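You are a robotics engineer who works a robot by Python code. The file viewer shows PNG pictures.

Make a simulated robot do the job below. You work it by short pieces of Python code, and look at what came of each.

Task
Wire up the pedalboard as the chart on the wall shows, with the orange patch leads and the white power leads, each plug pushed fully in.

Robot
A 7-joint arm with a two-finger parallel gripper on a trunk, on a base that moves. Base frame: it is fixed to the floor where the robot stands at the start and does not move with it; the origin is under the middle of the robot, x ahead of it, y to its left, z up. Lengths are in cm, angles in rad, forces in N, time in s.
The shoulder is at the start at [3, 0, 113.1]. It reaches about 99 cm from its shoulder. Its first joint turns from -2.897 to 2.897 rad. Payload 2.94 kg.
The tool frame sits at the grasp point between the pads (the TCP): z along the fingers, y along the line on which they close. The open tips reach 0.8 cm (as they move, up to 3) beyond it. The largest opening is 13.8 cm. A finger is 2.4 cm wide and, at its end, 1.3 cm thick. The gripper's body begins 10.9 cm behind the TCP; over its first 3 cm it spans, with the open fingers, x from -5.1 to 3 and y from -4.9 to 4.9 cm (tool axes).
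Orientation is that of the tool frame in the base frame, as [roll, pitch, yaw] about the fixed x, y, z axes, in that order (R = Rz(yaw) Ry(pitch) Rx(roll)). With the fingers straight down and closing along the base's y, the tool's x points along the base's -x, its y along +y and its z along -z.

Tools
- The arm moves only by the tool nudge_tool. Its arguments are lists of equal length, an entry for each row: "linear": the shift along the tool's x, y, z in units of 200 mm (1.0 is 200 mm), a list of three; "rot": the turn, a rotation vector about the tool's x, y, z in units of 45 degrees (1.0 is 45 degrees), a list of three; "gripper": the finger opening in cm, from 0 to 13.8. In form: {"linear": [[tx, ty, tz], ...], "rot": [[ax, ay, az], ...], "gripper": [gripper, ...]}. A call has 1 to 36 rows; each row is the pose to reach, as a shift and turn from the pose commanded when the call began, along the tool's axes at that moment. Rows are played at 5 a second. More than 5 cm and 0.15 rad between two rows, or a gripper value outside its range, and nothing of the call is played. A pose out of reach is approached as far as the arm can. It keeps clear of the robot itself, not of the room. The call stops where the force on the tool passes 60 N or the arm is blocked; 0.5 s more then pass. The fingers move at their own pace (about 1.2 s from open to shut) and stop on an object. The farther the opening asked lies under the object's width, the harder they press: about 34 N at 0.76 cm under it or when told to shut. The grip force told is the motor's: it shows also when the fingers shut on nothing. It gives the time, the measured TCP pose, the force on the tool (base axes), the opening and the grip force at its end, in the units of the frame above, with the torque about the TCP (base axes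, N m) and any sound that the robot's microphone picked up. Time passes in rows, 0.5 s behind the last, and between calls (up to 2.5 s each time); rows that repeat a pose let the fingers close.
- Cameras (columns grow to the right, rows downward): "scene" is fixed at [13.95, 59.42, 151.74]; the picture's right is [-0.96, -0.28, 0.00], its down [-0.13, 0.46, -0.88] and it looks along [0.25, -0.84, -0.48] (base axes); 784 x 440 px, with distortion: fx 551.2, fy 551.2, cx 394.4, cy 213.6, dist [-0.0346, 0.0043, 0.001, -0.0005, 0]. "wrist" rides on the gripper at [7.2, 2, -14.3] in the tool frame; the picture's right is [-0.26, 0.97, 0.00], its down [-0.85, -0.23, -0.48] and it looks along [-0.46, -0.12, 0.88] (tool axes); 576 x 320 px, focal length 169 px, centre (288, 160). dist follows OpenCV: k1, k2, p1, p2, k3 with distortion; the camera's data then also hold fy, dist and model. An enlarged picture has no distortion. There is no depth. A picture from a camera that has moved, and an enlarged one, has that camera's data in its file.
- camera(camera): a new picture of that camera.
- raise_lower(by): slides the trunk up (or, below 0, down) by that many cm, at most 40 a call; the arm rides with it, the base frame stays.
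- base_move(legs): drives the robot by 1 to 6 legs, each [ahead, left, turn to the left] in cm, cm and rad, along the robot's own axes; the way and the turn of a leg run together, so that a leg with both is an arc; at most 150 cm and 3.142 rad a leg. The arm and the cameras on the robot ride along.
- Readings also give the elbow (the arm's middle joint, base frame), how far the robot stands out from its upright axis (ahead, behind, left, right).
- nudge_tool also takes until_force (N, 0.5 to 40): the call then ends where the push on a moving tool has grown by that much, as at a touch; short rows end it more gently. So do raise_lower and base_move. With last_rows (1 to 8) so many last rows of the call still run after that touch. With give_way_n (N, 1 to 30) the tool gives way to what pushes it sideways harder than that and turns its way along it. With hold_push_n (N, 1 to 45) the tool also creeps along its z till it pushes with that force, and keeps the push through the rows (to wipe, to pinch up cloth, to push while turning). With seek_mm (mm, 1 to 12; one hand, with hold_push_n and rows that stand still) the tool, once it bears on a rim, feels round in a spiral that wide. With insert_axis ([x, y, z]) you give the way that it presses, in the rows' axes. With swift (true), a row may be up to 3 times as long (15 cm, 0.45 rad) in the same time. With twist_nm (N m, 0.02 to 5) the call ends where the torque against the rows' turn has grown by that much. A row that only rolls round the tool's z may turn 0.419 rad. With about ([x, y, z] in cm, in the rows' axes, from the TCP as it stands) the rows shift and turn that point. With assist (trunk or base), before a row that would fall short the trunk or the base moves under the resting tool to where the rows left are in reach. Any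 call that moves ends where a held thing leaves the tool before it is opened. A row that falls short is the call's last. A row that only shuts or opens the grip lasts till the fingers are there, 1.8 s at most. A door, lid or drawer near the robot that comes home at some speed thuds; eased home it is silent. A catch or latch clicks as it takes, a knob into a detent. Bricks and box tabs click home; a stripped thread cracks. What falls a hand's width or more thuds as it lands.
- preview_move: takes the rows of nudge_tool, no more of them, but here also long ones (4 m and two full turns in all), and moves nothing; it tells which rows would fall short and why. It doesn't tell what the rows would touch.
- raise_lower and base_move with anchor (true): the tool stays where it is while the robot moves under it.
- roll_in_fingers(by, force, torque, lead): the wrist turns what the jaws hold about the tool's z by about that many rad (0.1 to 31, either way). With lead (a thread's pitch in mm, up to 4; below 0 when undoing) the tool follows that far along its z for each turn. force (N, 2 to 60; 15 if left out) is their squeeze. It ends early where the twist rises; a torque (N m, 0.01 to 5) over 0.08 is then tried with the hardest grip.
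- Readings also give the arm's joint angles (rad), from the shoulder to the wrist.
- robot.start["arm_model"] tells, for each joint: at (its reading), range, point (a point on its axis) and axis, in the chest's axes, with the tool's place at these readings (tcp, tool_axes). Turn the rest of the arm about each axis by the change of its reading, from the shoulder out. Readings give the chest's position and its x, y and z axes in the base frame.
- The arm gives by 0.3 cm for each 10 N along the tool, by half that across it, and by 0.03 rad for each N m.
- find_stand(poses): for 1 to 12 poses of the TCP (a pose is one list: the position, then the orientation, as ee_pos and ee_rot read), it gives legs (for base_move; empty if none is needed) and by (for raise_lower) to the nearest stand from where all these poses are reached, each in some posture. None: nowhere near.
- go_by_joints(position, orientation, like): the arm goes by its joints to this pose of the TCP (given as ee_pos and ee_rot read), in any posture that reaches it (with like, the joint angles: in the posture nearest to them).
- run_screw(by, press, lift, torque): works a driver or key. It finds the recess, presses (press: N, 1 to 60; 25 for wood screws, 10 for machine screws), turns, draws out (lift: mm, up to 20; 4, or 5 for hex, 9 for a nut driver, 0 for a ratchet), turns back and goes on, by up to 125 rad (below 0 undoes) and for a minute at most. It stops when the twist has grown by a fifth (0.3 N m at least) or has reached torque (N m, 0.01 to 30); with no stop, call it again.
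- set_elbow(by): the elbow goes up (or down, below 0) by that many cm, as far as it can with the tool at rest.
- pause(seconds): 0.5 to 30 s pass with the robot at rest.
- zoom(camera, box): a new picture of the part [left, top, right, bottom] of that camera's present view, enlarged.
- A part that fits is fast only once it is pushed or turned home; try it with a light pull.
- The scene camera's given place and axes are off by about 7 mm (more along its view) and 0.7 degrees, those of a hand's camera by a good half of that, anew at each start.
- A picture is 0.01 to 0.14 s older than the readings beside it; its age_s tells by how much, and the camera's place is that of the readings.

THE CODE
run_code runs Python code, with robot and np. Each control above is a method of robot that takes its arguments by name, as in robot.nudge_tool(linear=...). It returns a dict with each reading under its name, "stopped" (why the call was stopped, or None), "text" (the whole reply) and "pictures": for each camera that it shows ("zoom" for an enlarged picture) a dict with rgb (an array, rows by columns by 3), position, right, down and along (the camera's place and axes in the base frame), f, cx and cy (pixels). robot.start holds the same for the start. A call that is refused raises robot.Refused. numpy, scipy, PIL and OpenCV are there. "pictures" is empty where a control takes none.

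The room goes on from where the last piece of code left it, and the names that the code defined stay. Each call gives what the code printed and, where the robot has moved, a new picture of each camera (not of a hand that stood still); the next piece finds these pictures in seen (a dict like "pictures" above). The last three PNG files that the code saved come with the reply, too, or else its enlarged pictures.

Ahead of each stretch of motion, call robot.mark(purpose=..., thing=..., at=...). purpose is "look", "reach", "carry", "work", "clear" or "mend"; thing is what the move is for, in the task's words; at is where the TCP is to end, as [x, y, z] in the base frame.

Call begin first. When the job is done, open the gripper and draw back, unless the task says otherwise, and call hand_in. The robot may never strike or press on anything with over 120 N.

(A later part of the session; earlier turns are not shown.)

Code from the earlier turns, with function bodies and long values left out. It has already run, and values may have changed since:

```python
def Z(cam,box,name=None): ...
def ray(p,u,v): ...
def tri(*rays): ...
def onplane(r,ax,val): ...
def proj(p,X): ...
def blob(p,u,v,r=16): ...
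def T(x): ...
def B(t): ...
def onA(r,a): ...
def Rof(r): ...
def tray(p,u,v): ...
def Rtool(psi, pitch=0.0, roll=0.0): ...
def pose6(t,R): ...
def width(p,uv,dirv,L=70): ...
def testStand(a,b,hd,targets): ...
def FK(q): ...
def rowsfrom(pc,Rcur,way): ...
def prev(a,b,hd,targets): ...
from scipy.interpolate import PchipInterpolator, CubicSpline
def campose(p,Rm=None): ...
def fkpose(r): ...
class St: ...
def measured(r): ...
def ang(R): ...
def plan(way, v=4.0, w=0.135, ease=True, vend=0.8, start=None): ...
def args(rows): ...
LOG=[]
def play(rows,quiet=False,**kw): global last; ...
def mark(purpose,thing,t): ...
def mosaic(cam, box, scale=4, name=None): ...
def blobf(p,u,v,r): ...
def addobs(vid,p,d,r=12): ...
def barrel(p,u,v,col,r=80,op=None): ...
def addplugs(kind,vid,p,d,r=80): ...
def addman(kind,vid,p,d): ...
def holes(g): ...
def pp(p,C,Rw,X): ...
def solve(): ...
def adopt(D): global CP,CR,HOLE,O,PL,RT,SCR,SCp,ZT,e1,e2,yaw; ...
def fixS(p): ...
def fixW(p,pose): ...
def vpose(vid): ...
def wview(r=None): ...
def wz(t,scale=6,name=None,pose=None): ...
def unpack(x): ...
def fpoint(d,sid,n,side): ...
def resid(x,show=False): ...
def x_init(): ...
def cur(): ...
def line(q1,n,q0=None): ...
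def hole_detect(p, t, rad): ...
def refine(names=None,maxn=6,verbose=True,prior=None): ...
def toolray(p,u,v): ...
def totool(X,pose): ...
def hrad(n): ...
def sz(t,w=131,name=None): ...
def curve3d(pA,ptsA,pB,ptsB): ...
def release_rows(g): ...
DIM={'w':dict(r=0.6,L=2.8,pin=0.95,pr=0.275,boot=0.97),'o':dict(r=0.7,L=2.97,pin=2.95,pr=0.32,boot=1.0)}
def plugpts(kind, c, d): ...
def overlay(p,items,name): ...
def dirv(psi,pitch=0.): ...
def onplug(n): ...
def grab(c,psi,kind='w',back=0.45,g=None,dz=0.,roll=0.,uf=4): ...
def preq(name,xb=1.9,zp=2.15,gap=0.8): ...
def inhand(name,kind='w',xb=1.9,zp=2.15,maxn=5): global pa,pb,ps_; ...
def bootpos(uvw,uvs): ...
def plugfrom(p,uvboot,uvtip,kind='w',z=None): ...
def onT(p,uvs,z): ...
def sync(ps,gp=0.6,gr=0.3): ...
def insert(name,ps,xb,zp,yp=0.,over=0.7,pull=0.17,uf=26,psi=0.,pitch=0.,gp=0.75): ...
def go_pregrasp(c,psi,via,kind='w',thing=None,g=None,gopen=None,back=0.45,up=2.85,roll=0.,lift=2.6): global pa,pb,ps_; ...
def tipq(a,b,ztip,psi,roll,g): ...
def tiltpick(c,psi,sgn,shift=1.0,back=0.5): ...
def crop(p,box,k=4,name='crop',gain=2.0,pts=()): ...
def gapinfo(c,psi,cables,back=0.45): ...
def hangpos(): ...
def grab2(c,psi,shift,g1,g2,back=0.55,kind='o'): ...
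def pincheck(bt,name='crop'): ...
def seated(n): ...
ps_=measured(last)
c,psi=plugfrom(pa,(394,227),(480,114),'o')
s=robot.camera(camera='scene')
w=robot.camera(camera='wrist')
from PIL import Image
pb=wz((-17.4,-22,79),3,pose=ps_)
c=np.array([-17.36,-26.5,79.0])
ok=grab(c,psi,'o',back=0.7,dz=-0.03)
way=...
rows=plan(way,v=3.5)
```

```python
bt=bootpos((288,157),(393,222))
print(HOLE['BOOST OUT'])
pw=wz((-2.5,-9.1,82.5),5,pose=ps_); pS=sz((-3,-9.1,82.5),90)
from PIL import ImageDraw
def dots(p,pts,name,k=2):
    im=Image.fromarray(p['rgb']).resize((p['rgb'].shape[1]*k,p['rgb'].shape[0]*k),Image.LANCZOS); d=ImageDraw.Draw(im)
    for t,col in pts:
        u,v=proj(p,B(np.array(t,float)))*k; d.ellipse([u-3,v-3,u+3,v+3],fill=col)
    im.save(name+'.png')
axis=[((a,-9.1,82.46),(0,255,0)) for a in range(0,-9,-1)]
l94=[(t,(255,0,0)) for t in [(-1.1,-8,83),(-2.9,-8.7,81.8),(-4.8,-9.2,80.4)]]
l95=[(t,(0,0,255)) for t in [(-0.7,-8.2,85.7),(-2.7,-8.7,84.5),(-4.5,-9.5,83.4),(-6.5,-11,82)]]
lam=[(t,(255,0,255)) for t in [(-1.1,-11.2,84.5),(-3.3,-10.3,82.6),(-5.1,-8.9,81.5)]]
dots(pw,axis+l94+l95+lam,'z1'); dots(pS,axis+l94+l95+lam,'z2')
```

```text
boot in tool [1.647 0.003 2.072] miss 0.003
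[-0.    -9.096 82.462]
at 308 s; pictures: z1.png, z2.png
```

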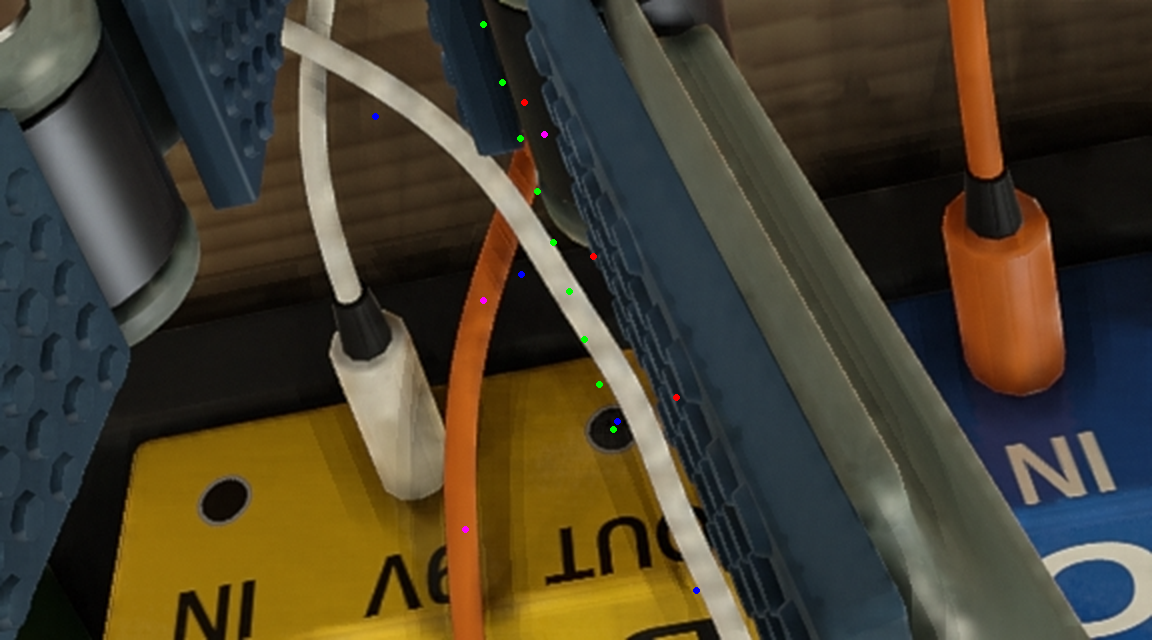

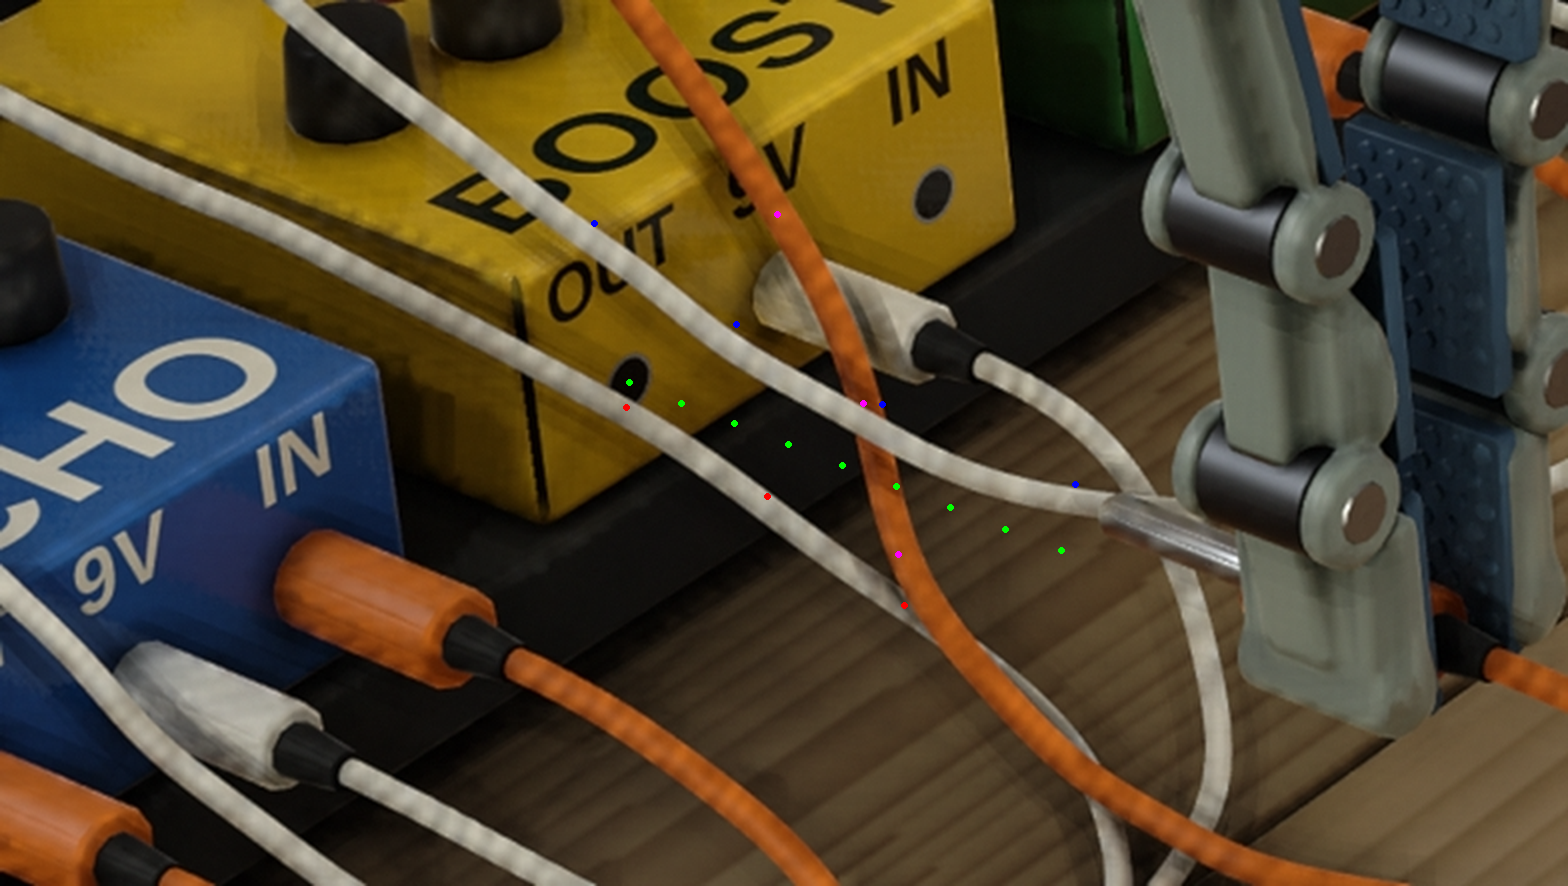

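```python
def c3(uvw,uvs):
    # for each wrist point find the best matching point on the scene polyline
    S=np.array(uvs,float)/2; s=np.r_[0,np.cumsum(np.linalg.norm(np.diff(S,axis=0),axis=1))]
    f=PchipInterpolator(s,S,axis=0); D=f(np.linspace(0,s[-1],400))
    for q in np.array(uvw,float)/2:
        best=min(((tri(ray(pw,*q),ray(pS,*d))) for d in D),key=lambda x:abs(x[1][0]))
        print(T(best[0]),round(best[1][0],3))
print('9V5'); c3([(720,600),(660,455),(610,350),(555,250),(500,180),(440,120),(370,75),(300,40)],[(400,95),(500,170),(600,245),(700,322),(800,390),(900,442),(1000,485),(1100,503),(1170,512)])
print('AMP'); c3([(465,600),(460,450),(468,340),(490,260),(520,180)],[(680,60),(760,180),(820,290),(860,400),(890,520),(930,620),(1000,700)])
```

```text
9V5
[-0.549 -7.924 85.786] 0.007
[-2.23  -8.251 84.765] 0.002
[-3.474 -8.576 84.006] 0.0
[-4.82  -8.968 83.391] 0.002
[-5.685 -9.479 82.821] 0.003
[ -6.522 -10.077  82.384] 0.006
[ -7.215 -10.868  82.   ] 0.001
[ -7.588 -11.741  81.503] 0.061
AMP
[ -0.414 -11.396  85.073] 0.0
[ -1.809 -11.066  83.789] 0.004
[ -2.744 -10.674  82.735] 0.001
[ -3.562 -10.114  82.128] 0.004
[-4.469 -9.419 81.626] 0.003
at 308 s; pictures: none, as the robot has not moved
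```

```python
sync(ps_,0.6)
q=preq('BOOST OUT',bt[0],2.07)
way=[(-11.6,-8.8,84.55,0,0,0,0),(-9.2,-8.8,84.45,0,0,0,0),(-7.4,-9.05,84.6,0,0,0,0),tuple(q)]
mark('carry','orange plug to BOOST OUT',q[:3])
r=play(plan(way,v=1.0,ease=False),until_force=8)
inhand('BOOST OUT','o',bt[0],2.07)
pS=sz((-3,-9.1,82.5),66); dots(pS,axis[:1],'z2')
```

```text
t 312.0 n 9 stop None | cmd [-5.863 -9.096 84.532  0.     0.     0.   ] meas [-5.92  -9.089 84.57 ] [-0.004 -0.    -0.002] | F [ 0.401 -0.608 -0.6  ] M [ 0.044 -0.007 -0.02 ] grip 1.41 33.6
    ["joints allow a turn about the tool's z of: [4.014, -3.665]"]
refined [-5.954 -9.025 84.599] [-0.004  0.    -0.001] shift [-0.034  0.064  0.029] n 1 res 0.1 sd [0.056 0.059 0.062]
pred scene [394.09  220.984] wrist [287.695 162.953]
at 312 s; pictures: scene, wrist, pa.png, pb.png, z2.png
```

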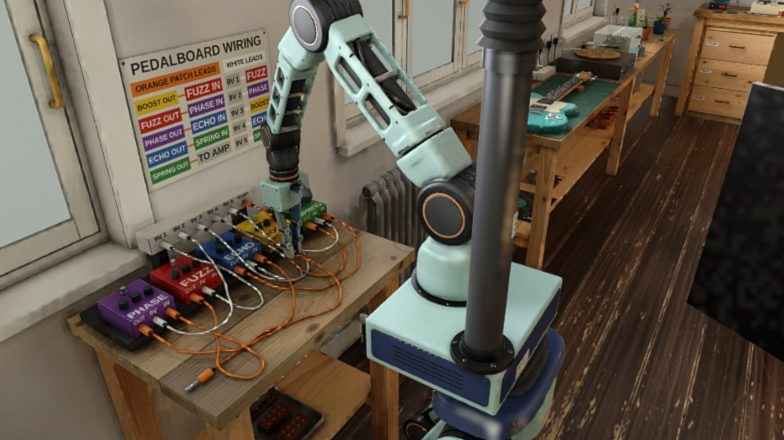

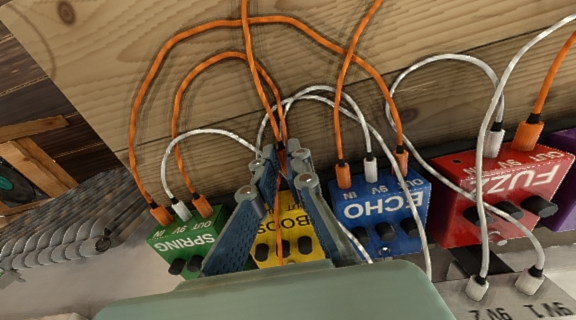

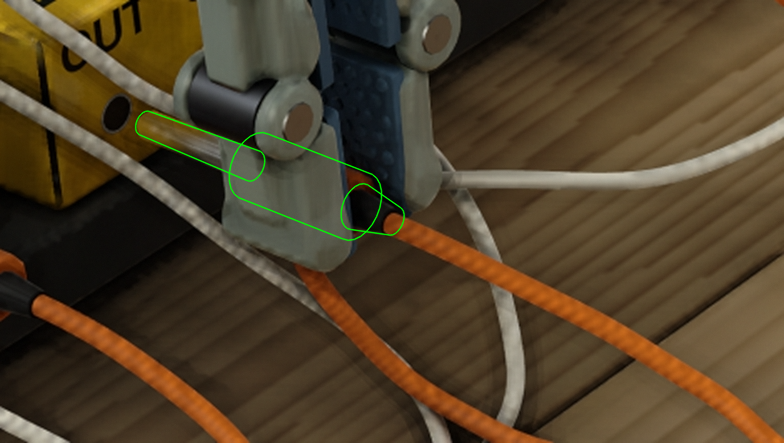

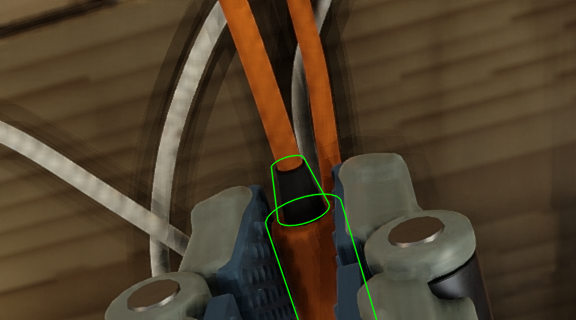

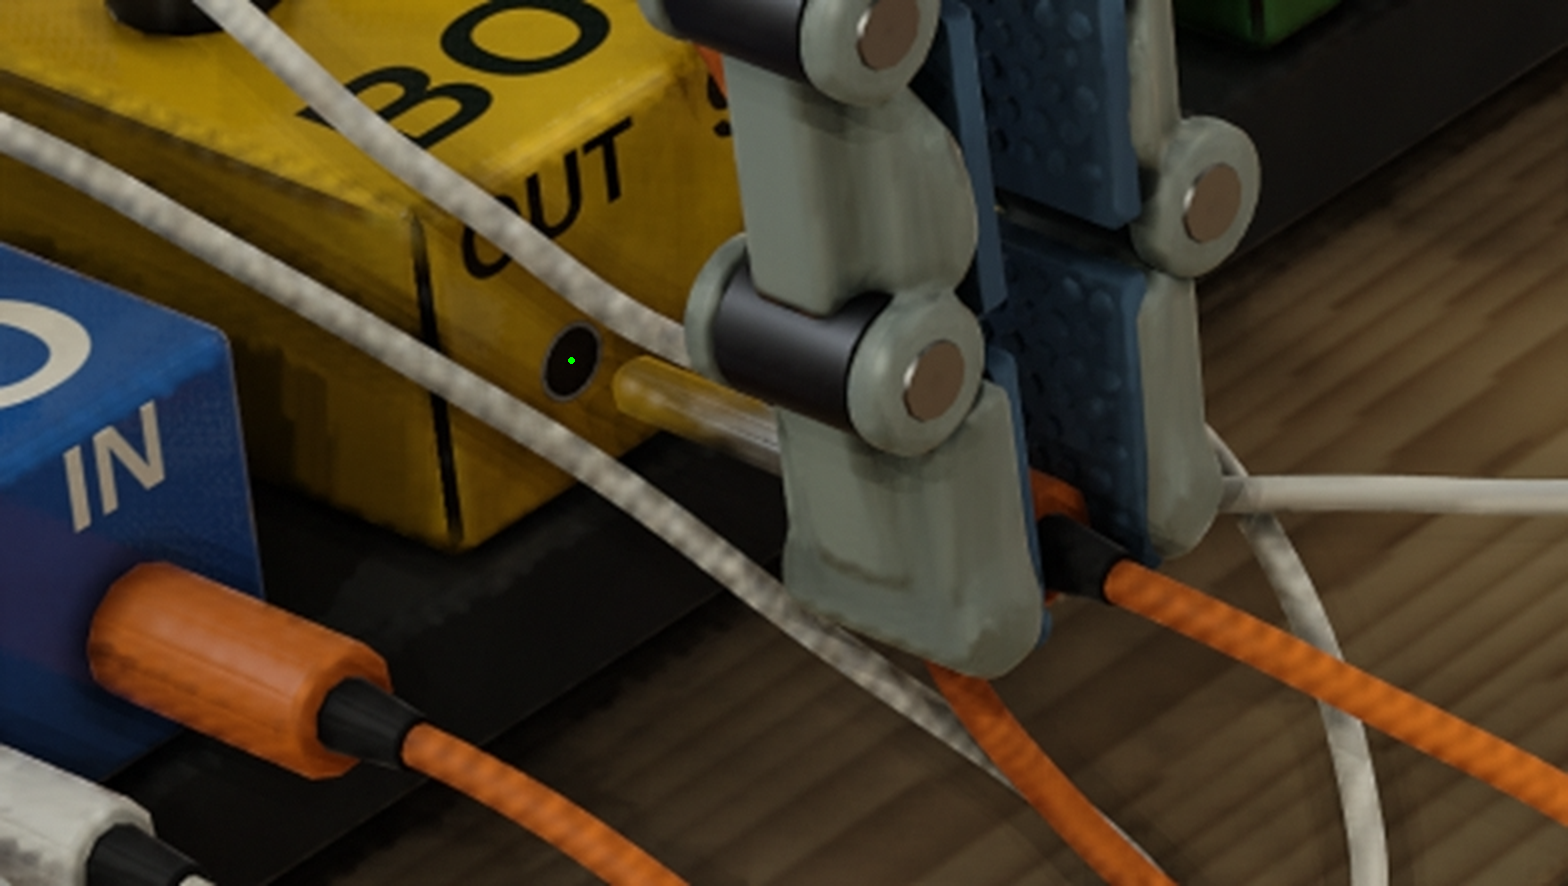

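```python
r=insert('BOOST OUT',ps_,bt[0],2.07,gp=0.6,pull=0.2)
pS=sz((-3,-9.1,82.5),66); dots(pS,axis[:1],'z2')
```

```text
t 315.6 n 17 stop None | cmd [-2.313 -9.096 84.532  0.     0.     0.   ] meas [-2.427 -9.028 84.36 ] [-0.003 -0.006 -0.003] | F [-1.946  0.856 -2.   ] M [ 0.007  0.243 -0.06 ] grip 1.41 34.7
    ['mean force: [-2.45, 1.53, -1.73]', "joints allow a turn about the tool's z of: [4.014, -3.491]"]
expected TCP a -2.112787276610626
at 316 s; pictures: scene, wrist, z2.png
```

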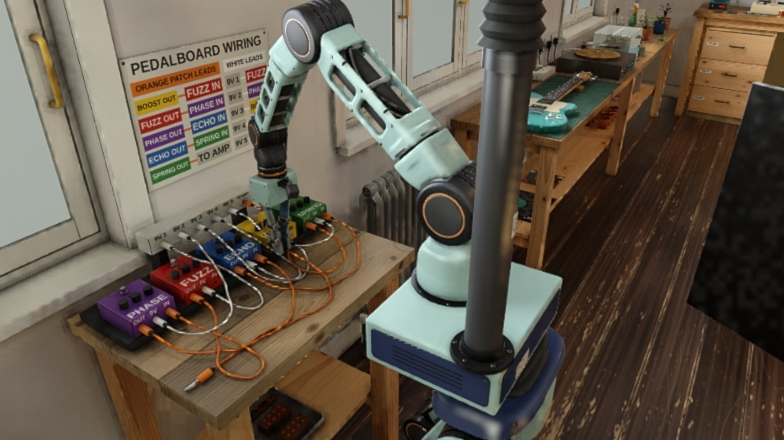

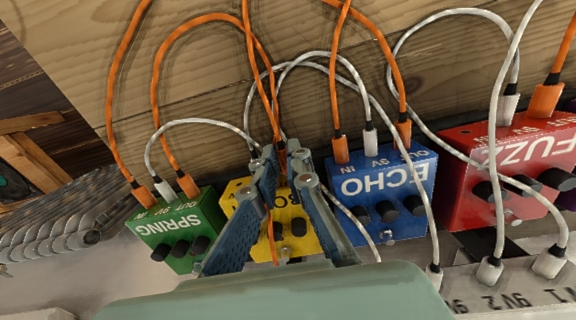

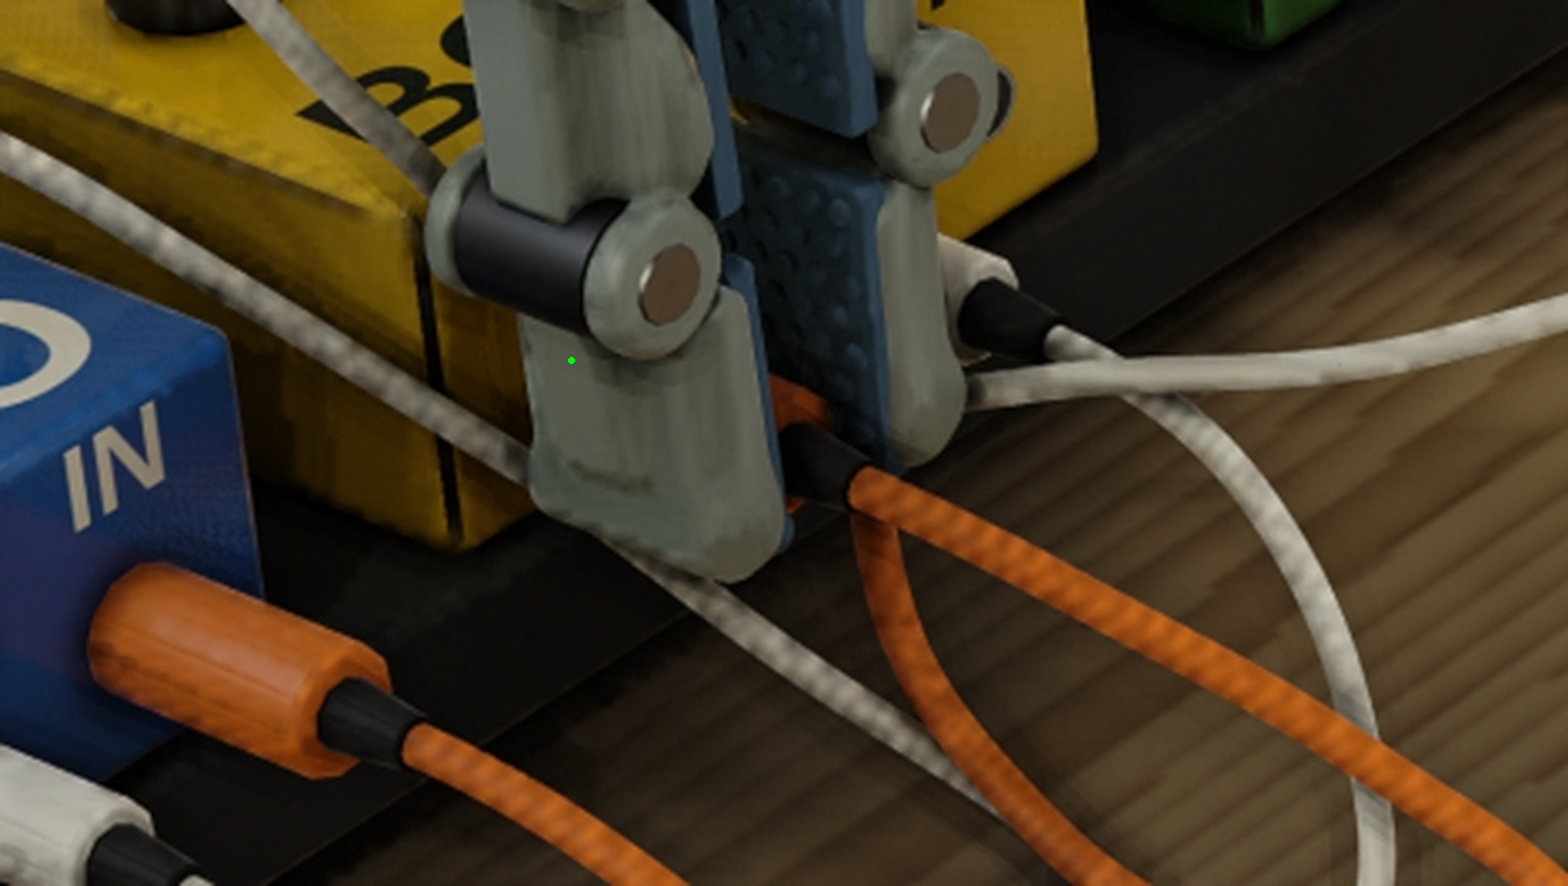

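```python
print(r['text'])
ps_,ob_=refine(verbose=False,maxn=5)
pw=wz((-1.5,-9.1,82.5),6,pose=ps_); dots(pw,axis[:4],'z1')
pw2=wz((-0.,-9.1,85.5),6,pose=ps_); dots(pw2,axis[:4],'z2')
pa=sz((-3.8,-9.1,82.46),66); overlay(pa,[seated('BOOST OUT')],'pa')
for q_,r_,kw in LOG:
    if 'snap' in r_['text']: print(q_[:3].round(2),T(measured(r_)[0]).round(2),[l for l in r_['text'].split('\n') if 'mean' in l or 'heard' in l])
```

```text
time_s: 315.6
ee_pos: [71.48, -42.79, 84.36]
ee_rot: [-3.139, -0.006, 2.834]
ft_force: [-1.6, 1.4, -2.0]
mean force: [-2.45, 1.53, -1.73]
moment: [0.08, 0.23, -0.06]
grip_width: 1.41
grasp_force: 34.7
joint angles: [0.031, 0.787, -0.232, 1.679, 0.248, 0.712, -0.375]
elbow: [51.49, -27.37, 136.02]
joints allow a turn about the tool's z of: [4.014, -3.491]
trunk travel left (down, up): [-35.1, 10.3]
robot x, y, heading: [22.81, -16.94, -0.302]
stands out: [59.6, 28.3, 28.3, 28.3]
chest position: [22.83, -16.93, 113.04]
chest axes: [[0.9564, -0.2922, 0.0], [0.2922, 0.9564, 0.0], [0.0, 0.0, 1.0]]
refined [-2.427 -9.085 84.469] [-0.005 -0.006 -0.001] shift [-0.    -0.057  0.109] n 2 res 0.3 sd [0.016 0.022 0.02 ]
[-1.13 -0.02 84.66] [-1.74 -0.1  84.64] ['mean force: [-11.55, 1.21, -0.15]', 'heard: snap']
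[ 9.78 -2.4  91.65] [ 9.9  -2.47 91.57] ['mean force: [2.78, 0.2, -0.81]', 'heard: snap']
[-1.91 12.19 84.61] [-1.72 12.13 84.52] ['mean force: [3.02, -1.92, 0.6]', 'heard: snap']
[10.25 11.99 91.66] [10.47 11.93 91.7 ] ['mean force: [2.51, 0.68, -2.99]', 'heard: snap']
[ -2.   -12.19  84.84] [ -1.76 -12.13  84.72] ['mean force: [1.71, -0.86, -0.65]', 'heard: snap']
[10.16  2.39 91.84] [10.28  2.34 91.69] ['mean force: [4.16, -2.65, -1.25]', 'heard: snap']
[ -1.91 -21.29  84.53] [ -1.55 -21.45  84.5 ] ['mean force: [4.98, -0.53, -0.86]', 'heard: snap']
[ 10.07 -12.    91.63] [ 10.44 -12.09  91.5 ] ['mean force: [3.68, -2.47, -2.87]', 'heard: snap']
[ -2.02 -24.38  84.64] [ -1.88 -24.49  84.59] ['mean force: [1.29, -1.64, -1.24]', 'heard: snap']
[10.36 -7.2  91.67] [10.64 -7.22 91.54] ['mean force: [2.62, -1.59, -2.39]', 'heard: snap']
[-2.25 27.48 84.52] [-2.09 27.4  84.5 ] ['mean force: [1.69, -1.18, -3.47]', 'heard: snap']
[-2.23 -3.1  84.56] [-2.06 -3.13 84.51] ['mean force: [1.9, -2.7, -1.17]', 'heard: snap']
[ -2.06 -27.48  84.53] [ -1.85 -27.63  84.6 ] ['mean force: [2.79, -0.18, -1.55]', 'heard: snap']
[-2.29  3.1  84.54] [-2.17  3.03 84.38] ['mean force: [2.05, -1.06, -3.64]', 'heard: snap']
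[-2.04 15.29 84.51] [-1.88 15.24 84.34] ['mean force: [3.53, 0.5, -4.2]', 'heard: snap']
[-2.02 24.38 84.61] [-1.94 24.28 84.44] ['mean force: [-0.05, -1.53, -3.03]', 'heard: snap']
[-2.25 21.29 84.55] [-1.98 21.3  84.59] ['mean force: [2.11, -2.15, -3.31]', 'heard: snap']
[10.16  7.19 91.78] [10.33  7.04 91.88] ['mean force: [1.79, -1.19, -3.13]', 'heard: snap']
at 316 s; pictures: z1.png, z2.png, pa.png
```

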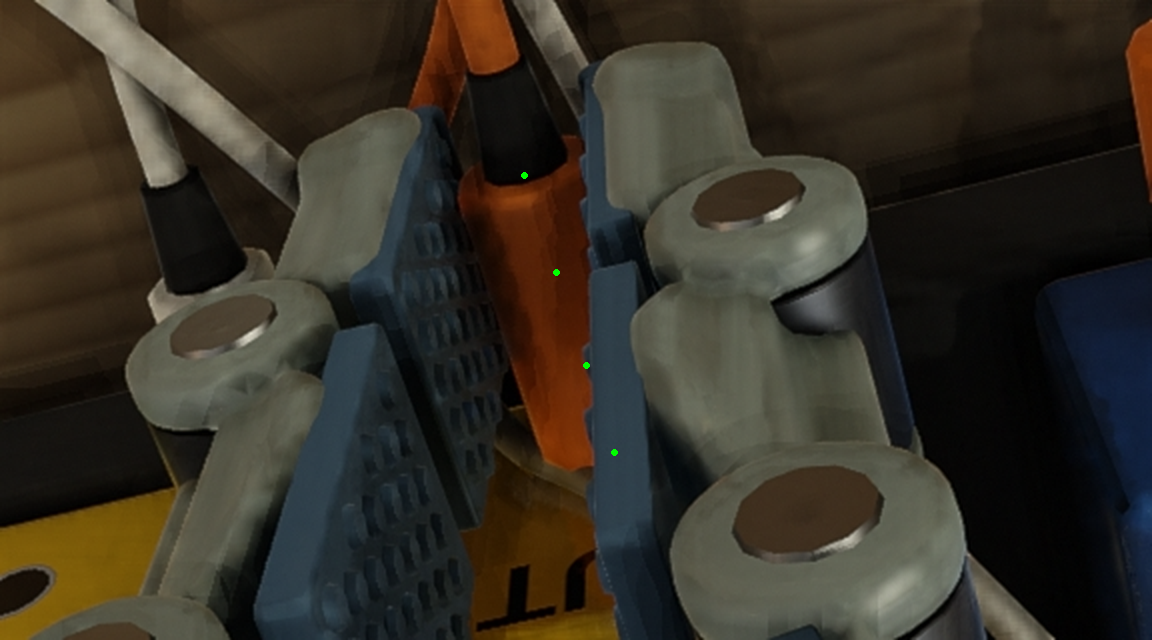

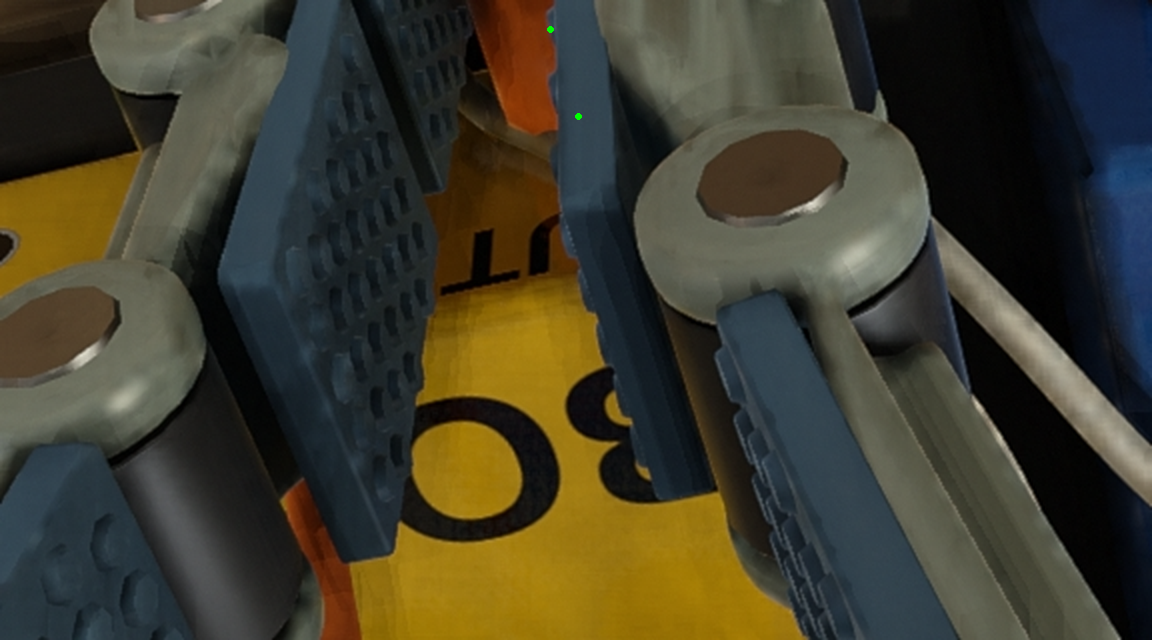

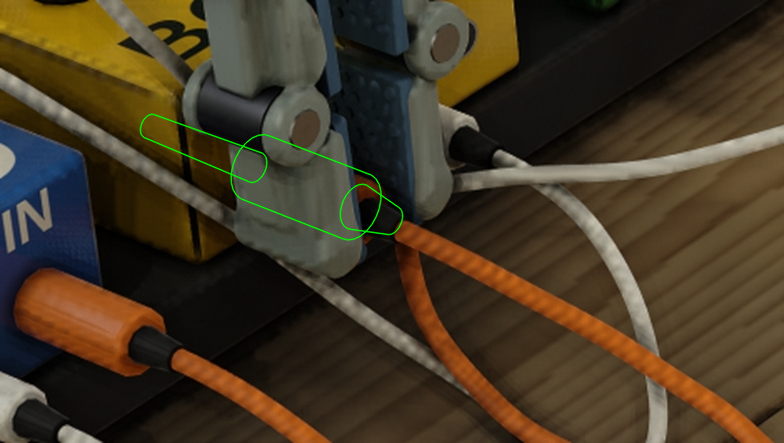

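```python
q=cur(); print(q)
mark('mend','orange plug in BOOST OUT, white lead caught under its shoulder',[-5.8,q[1],q[2]+0.4])
q1=q.copy(); q1[0]=-2.8
q2=q1.copy(); q2[6]=1.88
r=play([q1,q1]); r=play([q2],quiet=True)
q3=q2.copy(); q3[0]=-5.8; q3[2]+=0.4
r=play(line(q3,4),until_force=8)
ps_,ob_=refine(verbose=False,maxn=5)
pw=wz((-1.5,-9.1,82.5),6,pose=ps_); dots(pw,axis[:1],'z1')
pS=sz((-3,-9.1,82.5),66); dots(pS,axis[:1],'z2')
```

```text
[-2.313 -9.096 84.532 -0.    -0.     0.     0.   ]
t 316.1 n 2 stop None | cmd [-2.8   -9.096 84.532 -0.    -0.     0.   ] meas [-2.469 -9.031 84.37 ] [-0.003  0.003 -0.002] | F [ 5.421  0.761 -3.4  ] M [-0.046  0.111 -0.03 ] grip 1.41 34.0
    ["joints allow a turn about the tool's z of: [4.014, -3.491]"]
t 318.9 n 4 stop None | cmd [-5.8   -9.096 84.932  0.     0.     0.   ] meas [-5.798 -9.176 84.9  ] [-0.003  0.003 -0.002] | F [-0.297 -0.722  0.9  ] M [ 0.015 -0.048 -0.02 ] grip 1.86 0.0
    ["joints allow a turn about the tool's z of: [4.014, -3.665]"]
refined [-5.786 -9.129 84.955] [-0.003  0.003 -0.001] shift [0.012 0.047 0.055] n 1 res 0.1 sd [0.056 0.059 0.064]
at 319 s; pictures: scene, wrist, z1.png, z2.png
```

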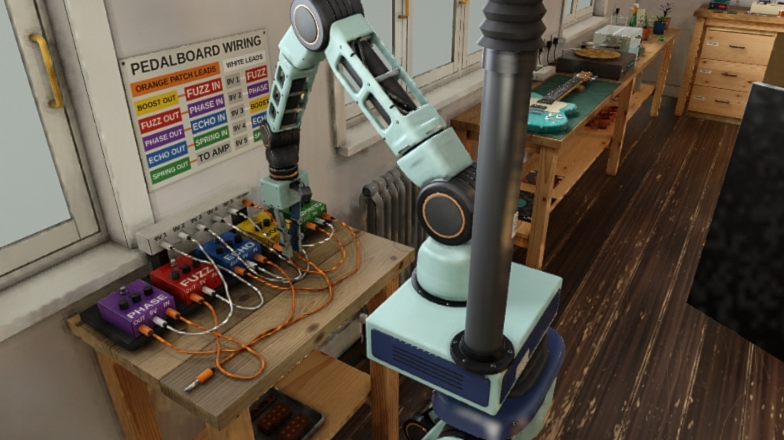

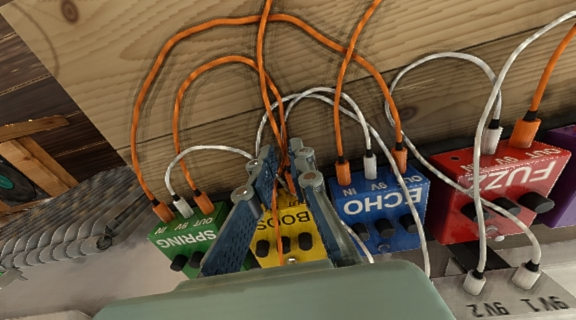

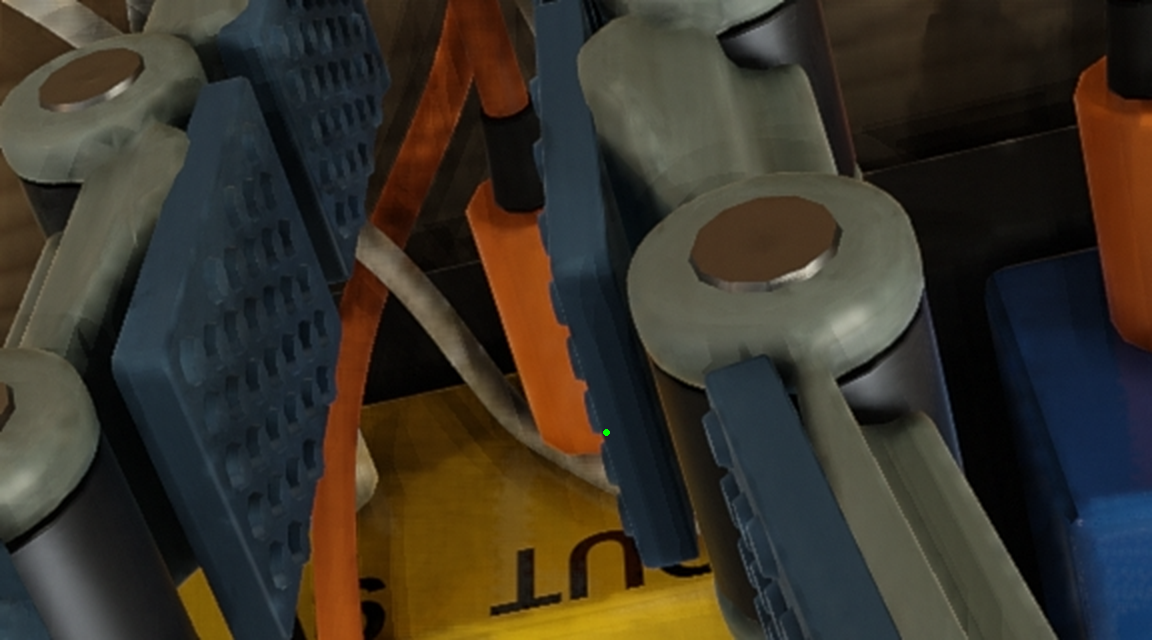

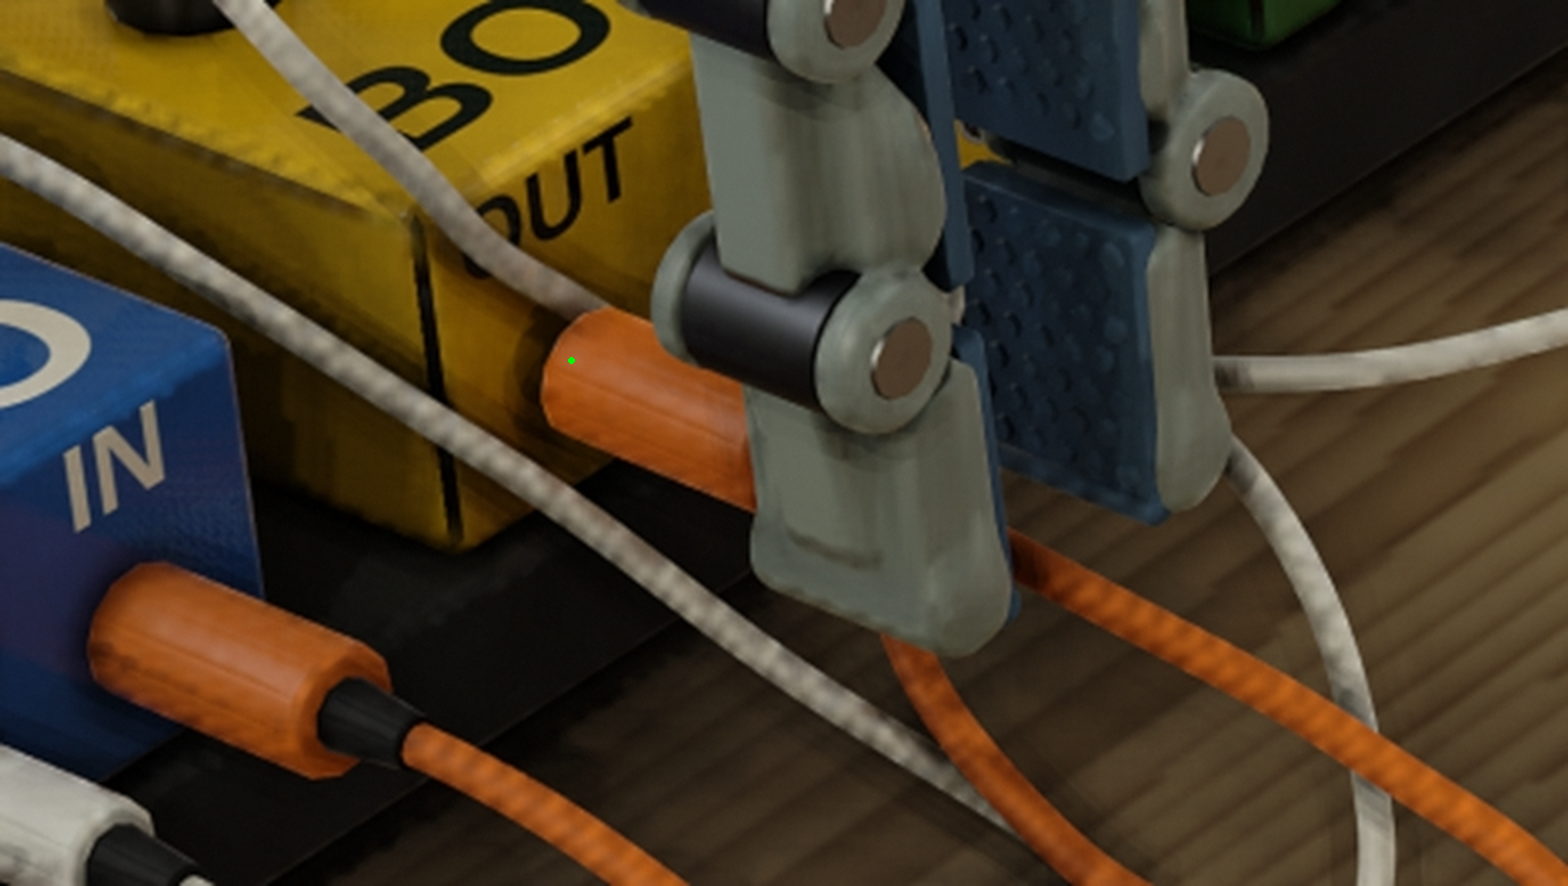

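```python
pa=sz((-3.8,-9.1,82.46),66)
sync(ps_,0.6)
mark('mend','orange plug in BOOST OUT, white lead caught under its shoulder',[-4.7,-9.1,84.5])
q1=np.array([-3.5,-9.096,84.53,0,0,0,1.88])
r=play(line(q1,4),until_force=6)
q2=q1.copy(); q2[6]=0; r=play([q2])
if 1.25<r['grip_width']<1.5:
    q3=q2.copy(); q3[0]=-4.9
    r=play(list(line(q3,4))+[q3],until_force=22)
ps_,ob_=refine(verbose=False,maxn=5)
pw=wz((-1.5,-9.1,82.5),6,pose=ps_); dots(pw,axis[:1],'z1')
pS=sz((-3,-9.1,82.5),66); dots(pS,axis[:1],'z2')
```

```text
t 320.2 n 4 stop None | cmd [-3.5   -9.096 84.53   0.     0.     0.   ] meas [-3.351 -9.057 84.6  ] [-0.004 -0.002 -0.001] | F [-0.793 -0.145  0.7  ] M [ 0.001  0.032 -0.03 ] grip 1.86 0.0
    ["joints allow a turn about the tool's z of: [4.014, -3.491]"]
t 321.0 n 1 stop None | cmd [-3.5   -9.096 84.53   0.     0.     0.   ] meas [-3.565 -9.176 84.44 ] [ 0.001 -0.003 -0.001] | F [-0.242 -1.229  0.1  ] M [-0.019  0.026 -0.05 ] grip 1.38 34.2
    ['mean force: [-0.55, 0.53, 0.35]', "joints allow a turn about the tool's z of: [4.014, -3.491]"]
t 322.3 n 5 stop None | cmd [-4.9   -9.096 84.53   0.     0.     0.   ] meas [-4.684 -9.119 84.37 ] [ 0.001  0.008 -0.002] | F [ 3.598 -0.441  1.8  ] M [-0.006 -0.149  0.   ] grip 1.34 34.2
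    ["joints allow a turn about the tool's z of: [4.014, -3.665]"]
refined [-4.672 -9.066 84.433] [ 0.001  0.008 -0.001] shift [0.012 0.054 0.063] n 1 res 0.1 sd [0.054 0.061 0.064]
at 322 s; pictures: scene, wrist, z1.png, z2.png
```

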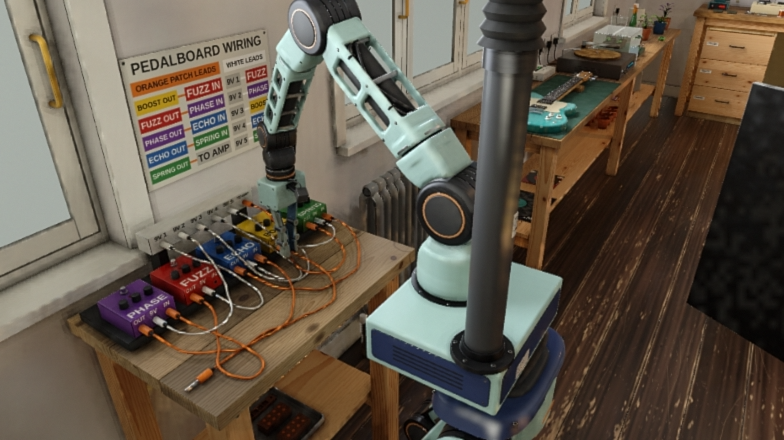

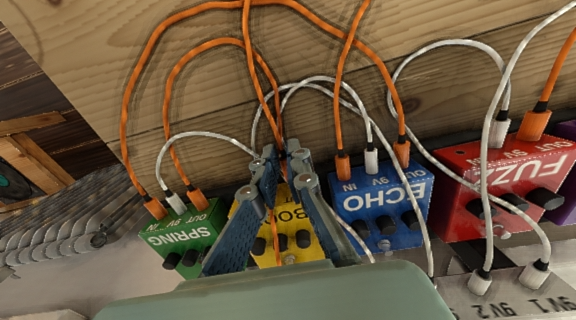

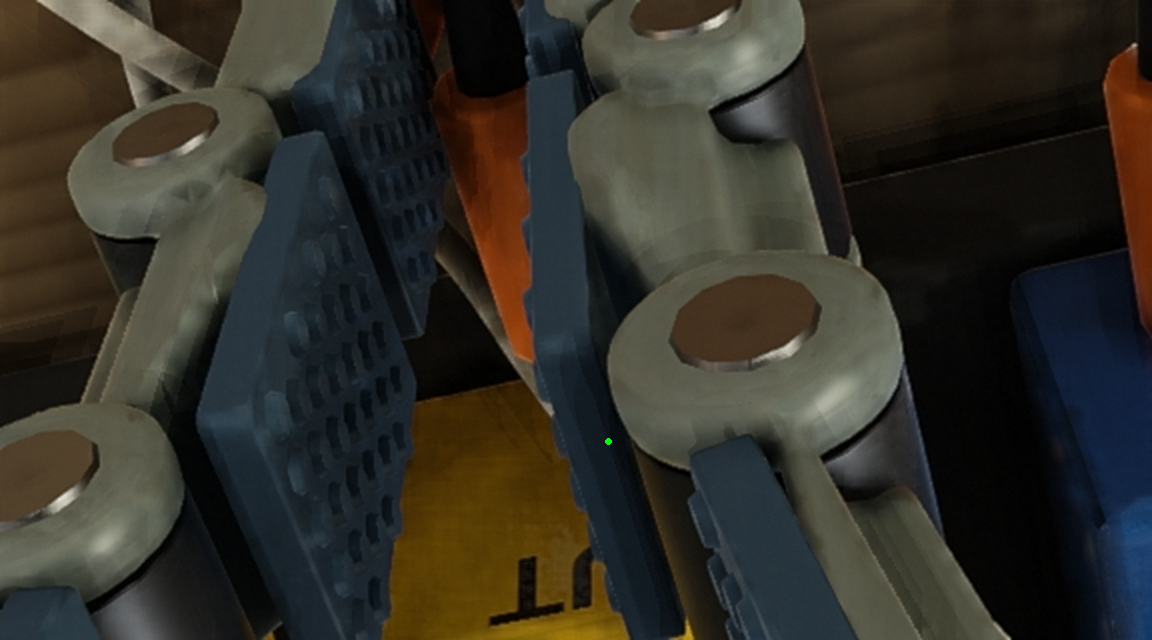

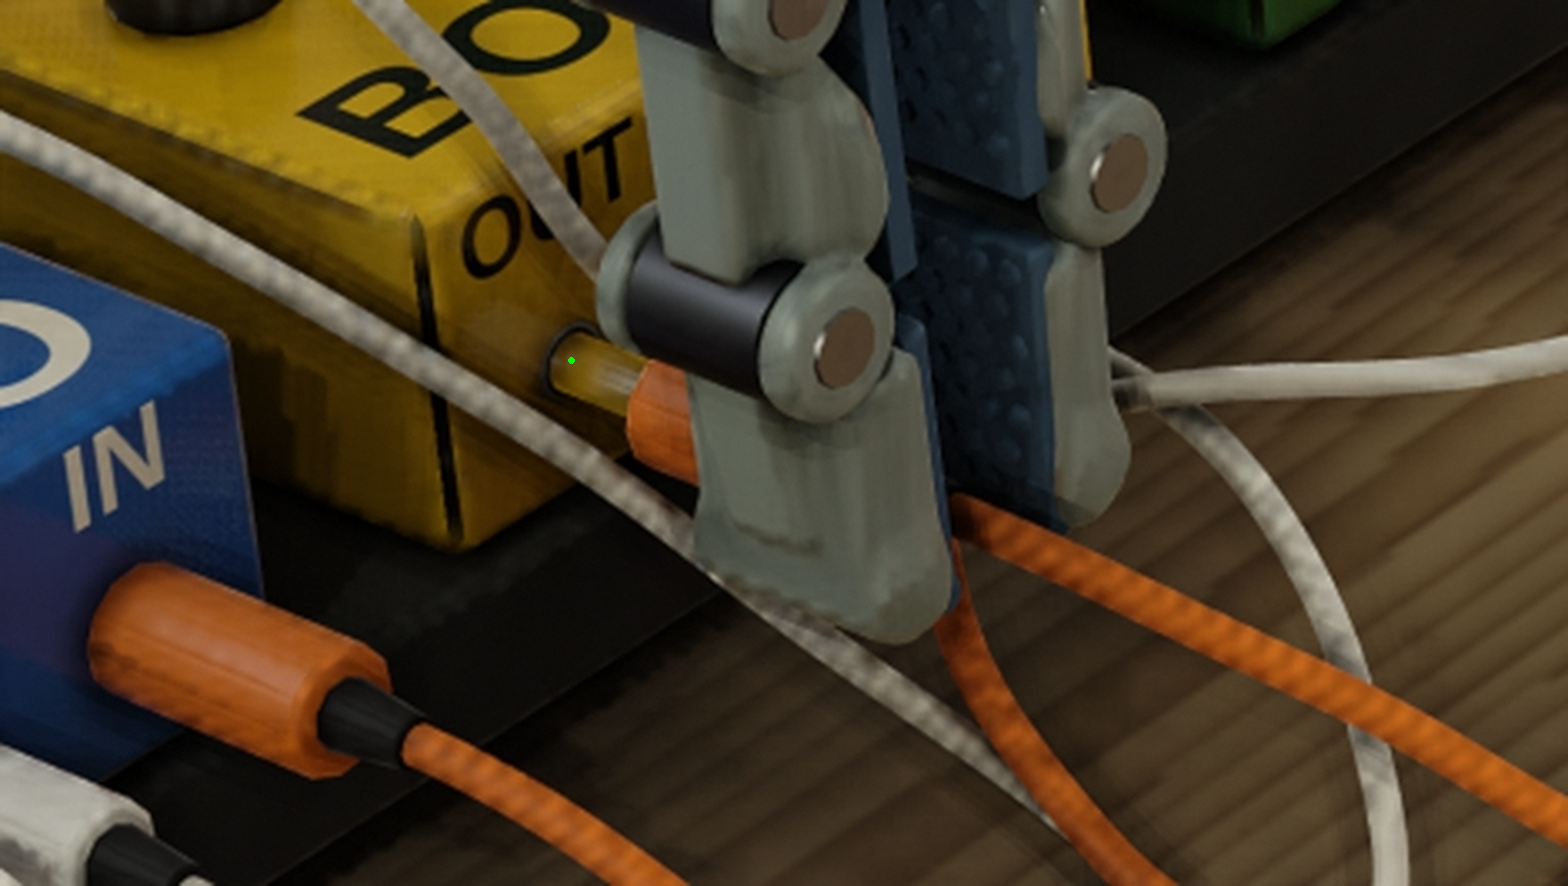

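```python
pw=wz((-1.5,-9.1,82.5),6,pose=ps_)
im=pw['rgb'].astype(float); im=(255*(im/255)**0.6).astype(np.uint8); pw2=dict(pw); pw2['rgb']=im
overlay(pw2,[('o',B(np.array([-1.4-1.43,-9.096,82.46])),dirv(0))],'tmp')
Image.open('tmp.png').crop((170,60,370,280)).resize((1000,1100),Image.LANCZOS).save('z1.png')
overlay(pS,[('o',B(np.array([-1.4-1.43,-9.096,82.46])),dirv(0))],'z2')
print(DIM)
def onplane(p,uv,ax,val):
    o,d=ray(p,*uv); o_=T(o); d_=T(o+d)-o_; t=(val-o_[ax])/d_[ax]; return o_+t*d_
for uv in [(440,240),(480,300),(520,365),(552,410)]:
    print(uv,[onplane(pw,np.array(uv)/2,2,z).round(2) for z in (81.8,82.5,83.2)])
for uv in [(370,0),(450,65),(520,150),(600,265)]:
    print(uv,[onplane(pS,np.array(uv)/2,1,b).round(2) for b in (-8,-8.7,-9.4)])
pw3=wz((3,-8,87),4,pose=ps_,name='z3')
```

```text
{'w': {'r': 0.6, 'L': 2.8, 'pin': 0.95, 'pr': 0.275, 'boot': 0.97}, 'o': {'r': 0.7, 'L': 2.8, 'pin': 3.0, 'pr': 0.32, 'boot': 0.97}}
(440, 240) [array([ -2.33, -10.2 ,  81.8 ]), array([ -2.75, -10.04,  82.5 ]), array([-3.17, -9.88, 83.2 ])]
(480, 300) [array([ -1.54, -10.02,  81.8 ]), array([-2.  , -9.87, 82.5 ]), array([-2.45, -9.71, 83.2 ])]
(520, 365) [array([-0.67, -9.85, 81.8 ]), array([-1.16, -9.7 , 82.5 ]), array([-1.65, -9.56, 83.2 ])]
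(552, 410) [array([-0.03, -9.68, 81.8 ]), array([-0.55, -9.54, 82.5 ]), array([-1.07, -9.4 , 83.2 ])]
(370, 0) [array([ 1.06, -8.  , 86.91]), array([ 1.85, -8.7 , 86.33]), array([ 2.63, -9.4 , 85.75])]
(450, 65) [array([ 0.02, -8.  , 86.49]), array([ 0.8, -8.7, 85.9]), array([ 1.57, -9.4 , 85.31])]
(520, 150) [array([-0.84, -8.  , 85.77]), array([-0.07, -8.7 , 85.18]), array([ 0.7 , -9.4 , 84.59])]
(600, 265) [array([-1.78, -8.  , 84.74]), array([-1.02, -8.7 , 84.14]), array([-0.26, -9.4 , 83.54])]
at 322 s; pictures: z1.png, z2.png, z3.png
```

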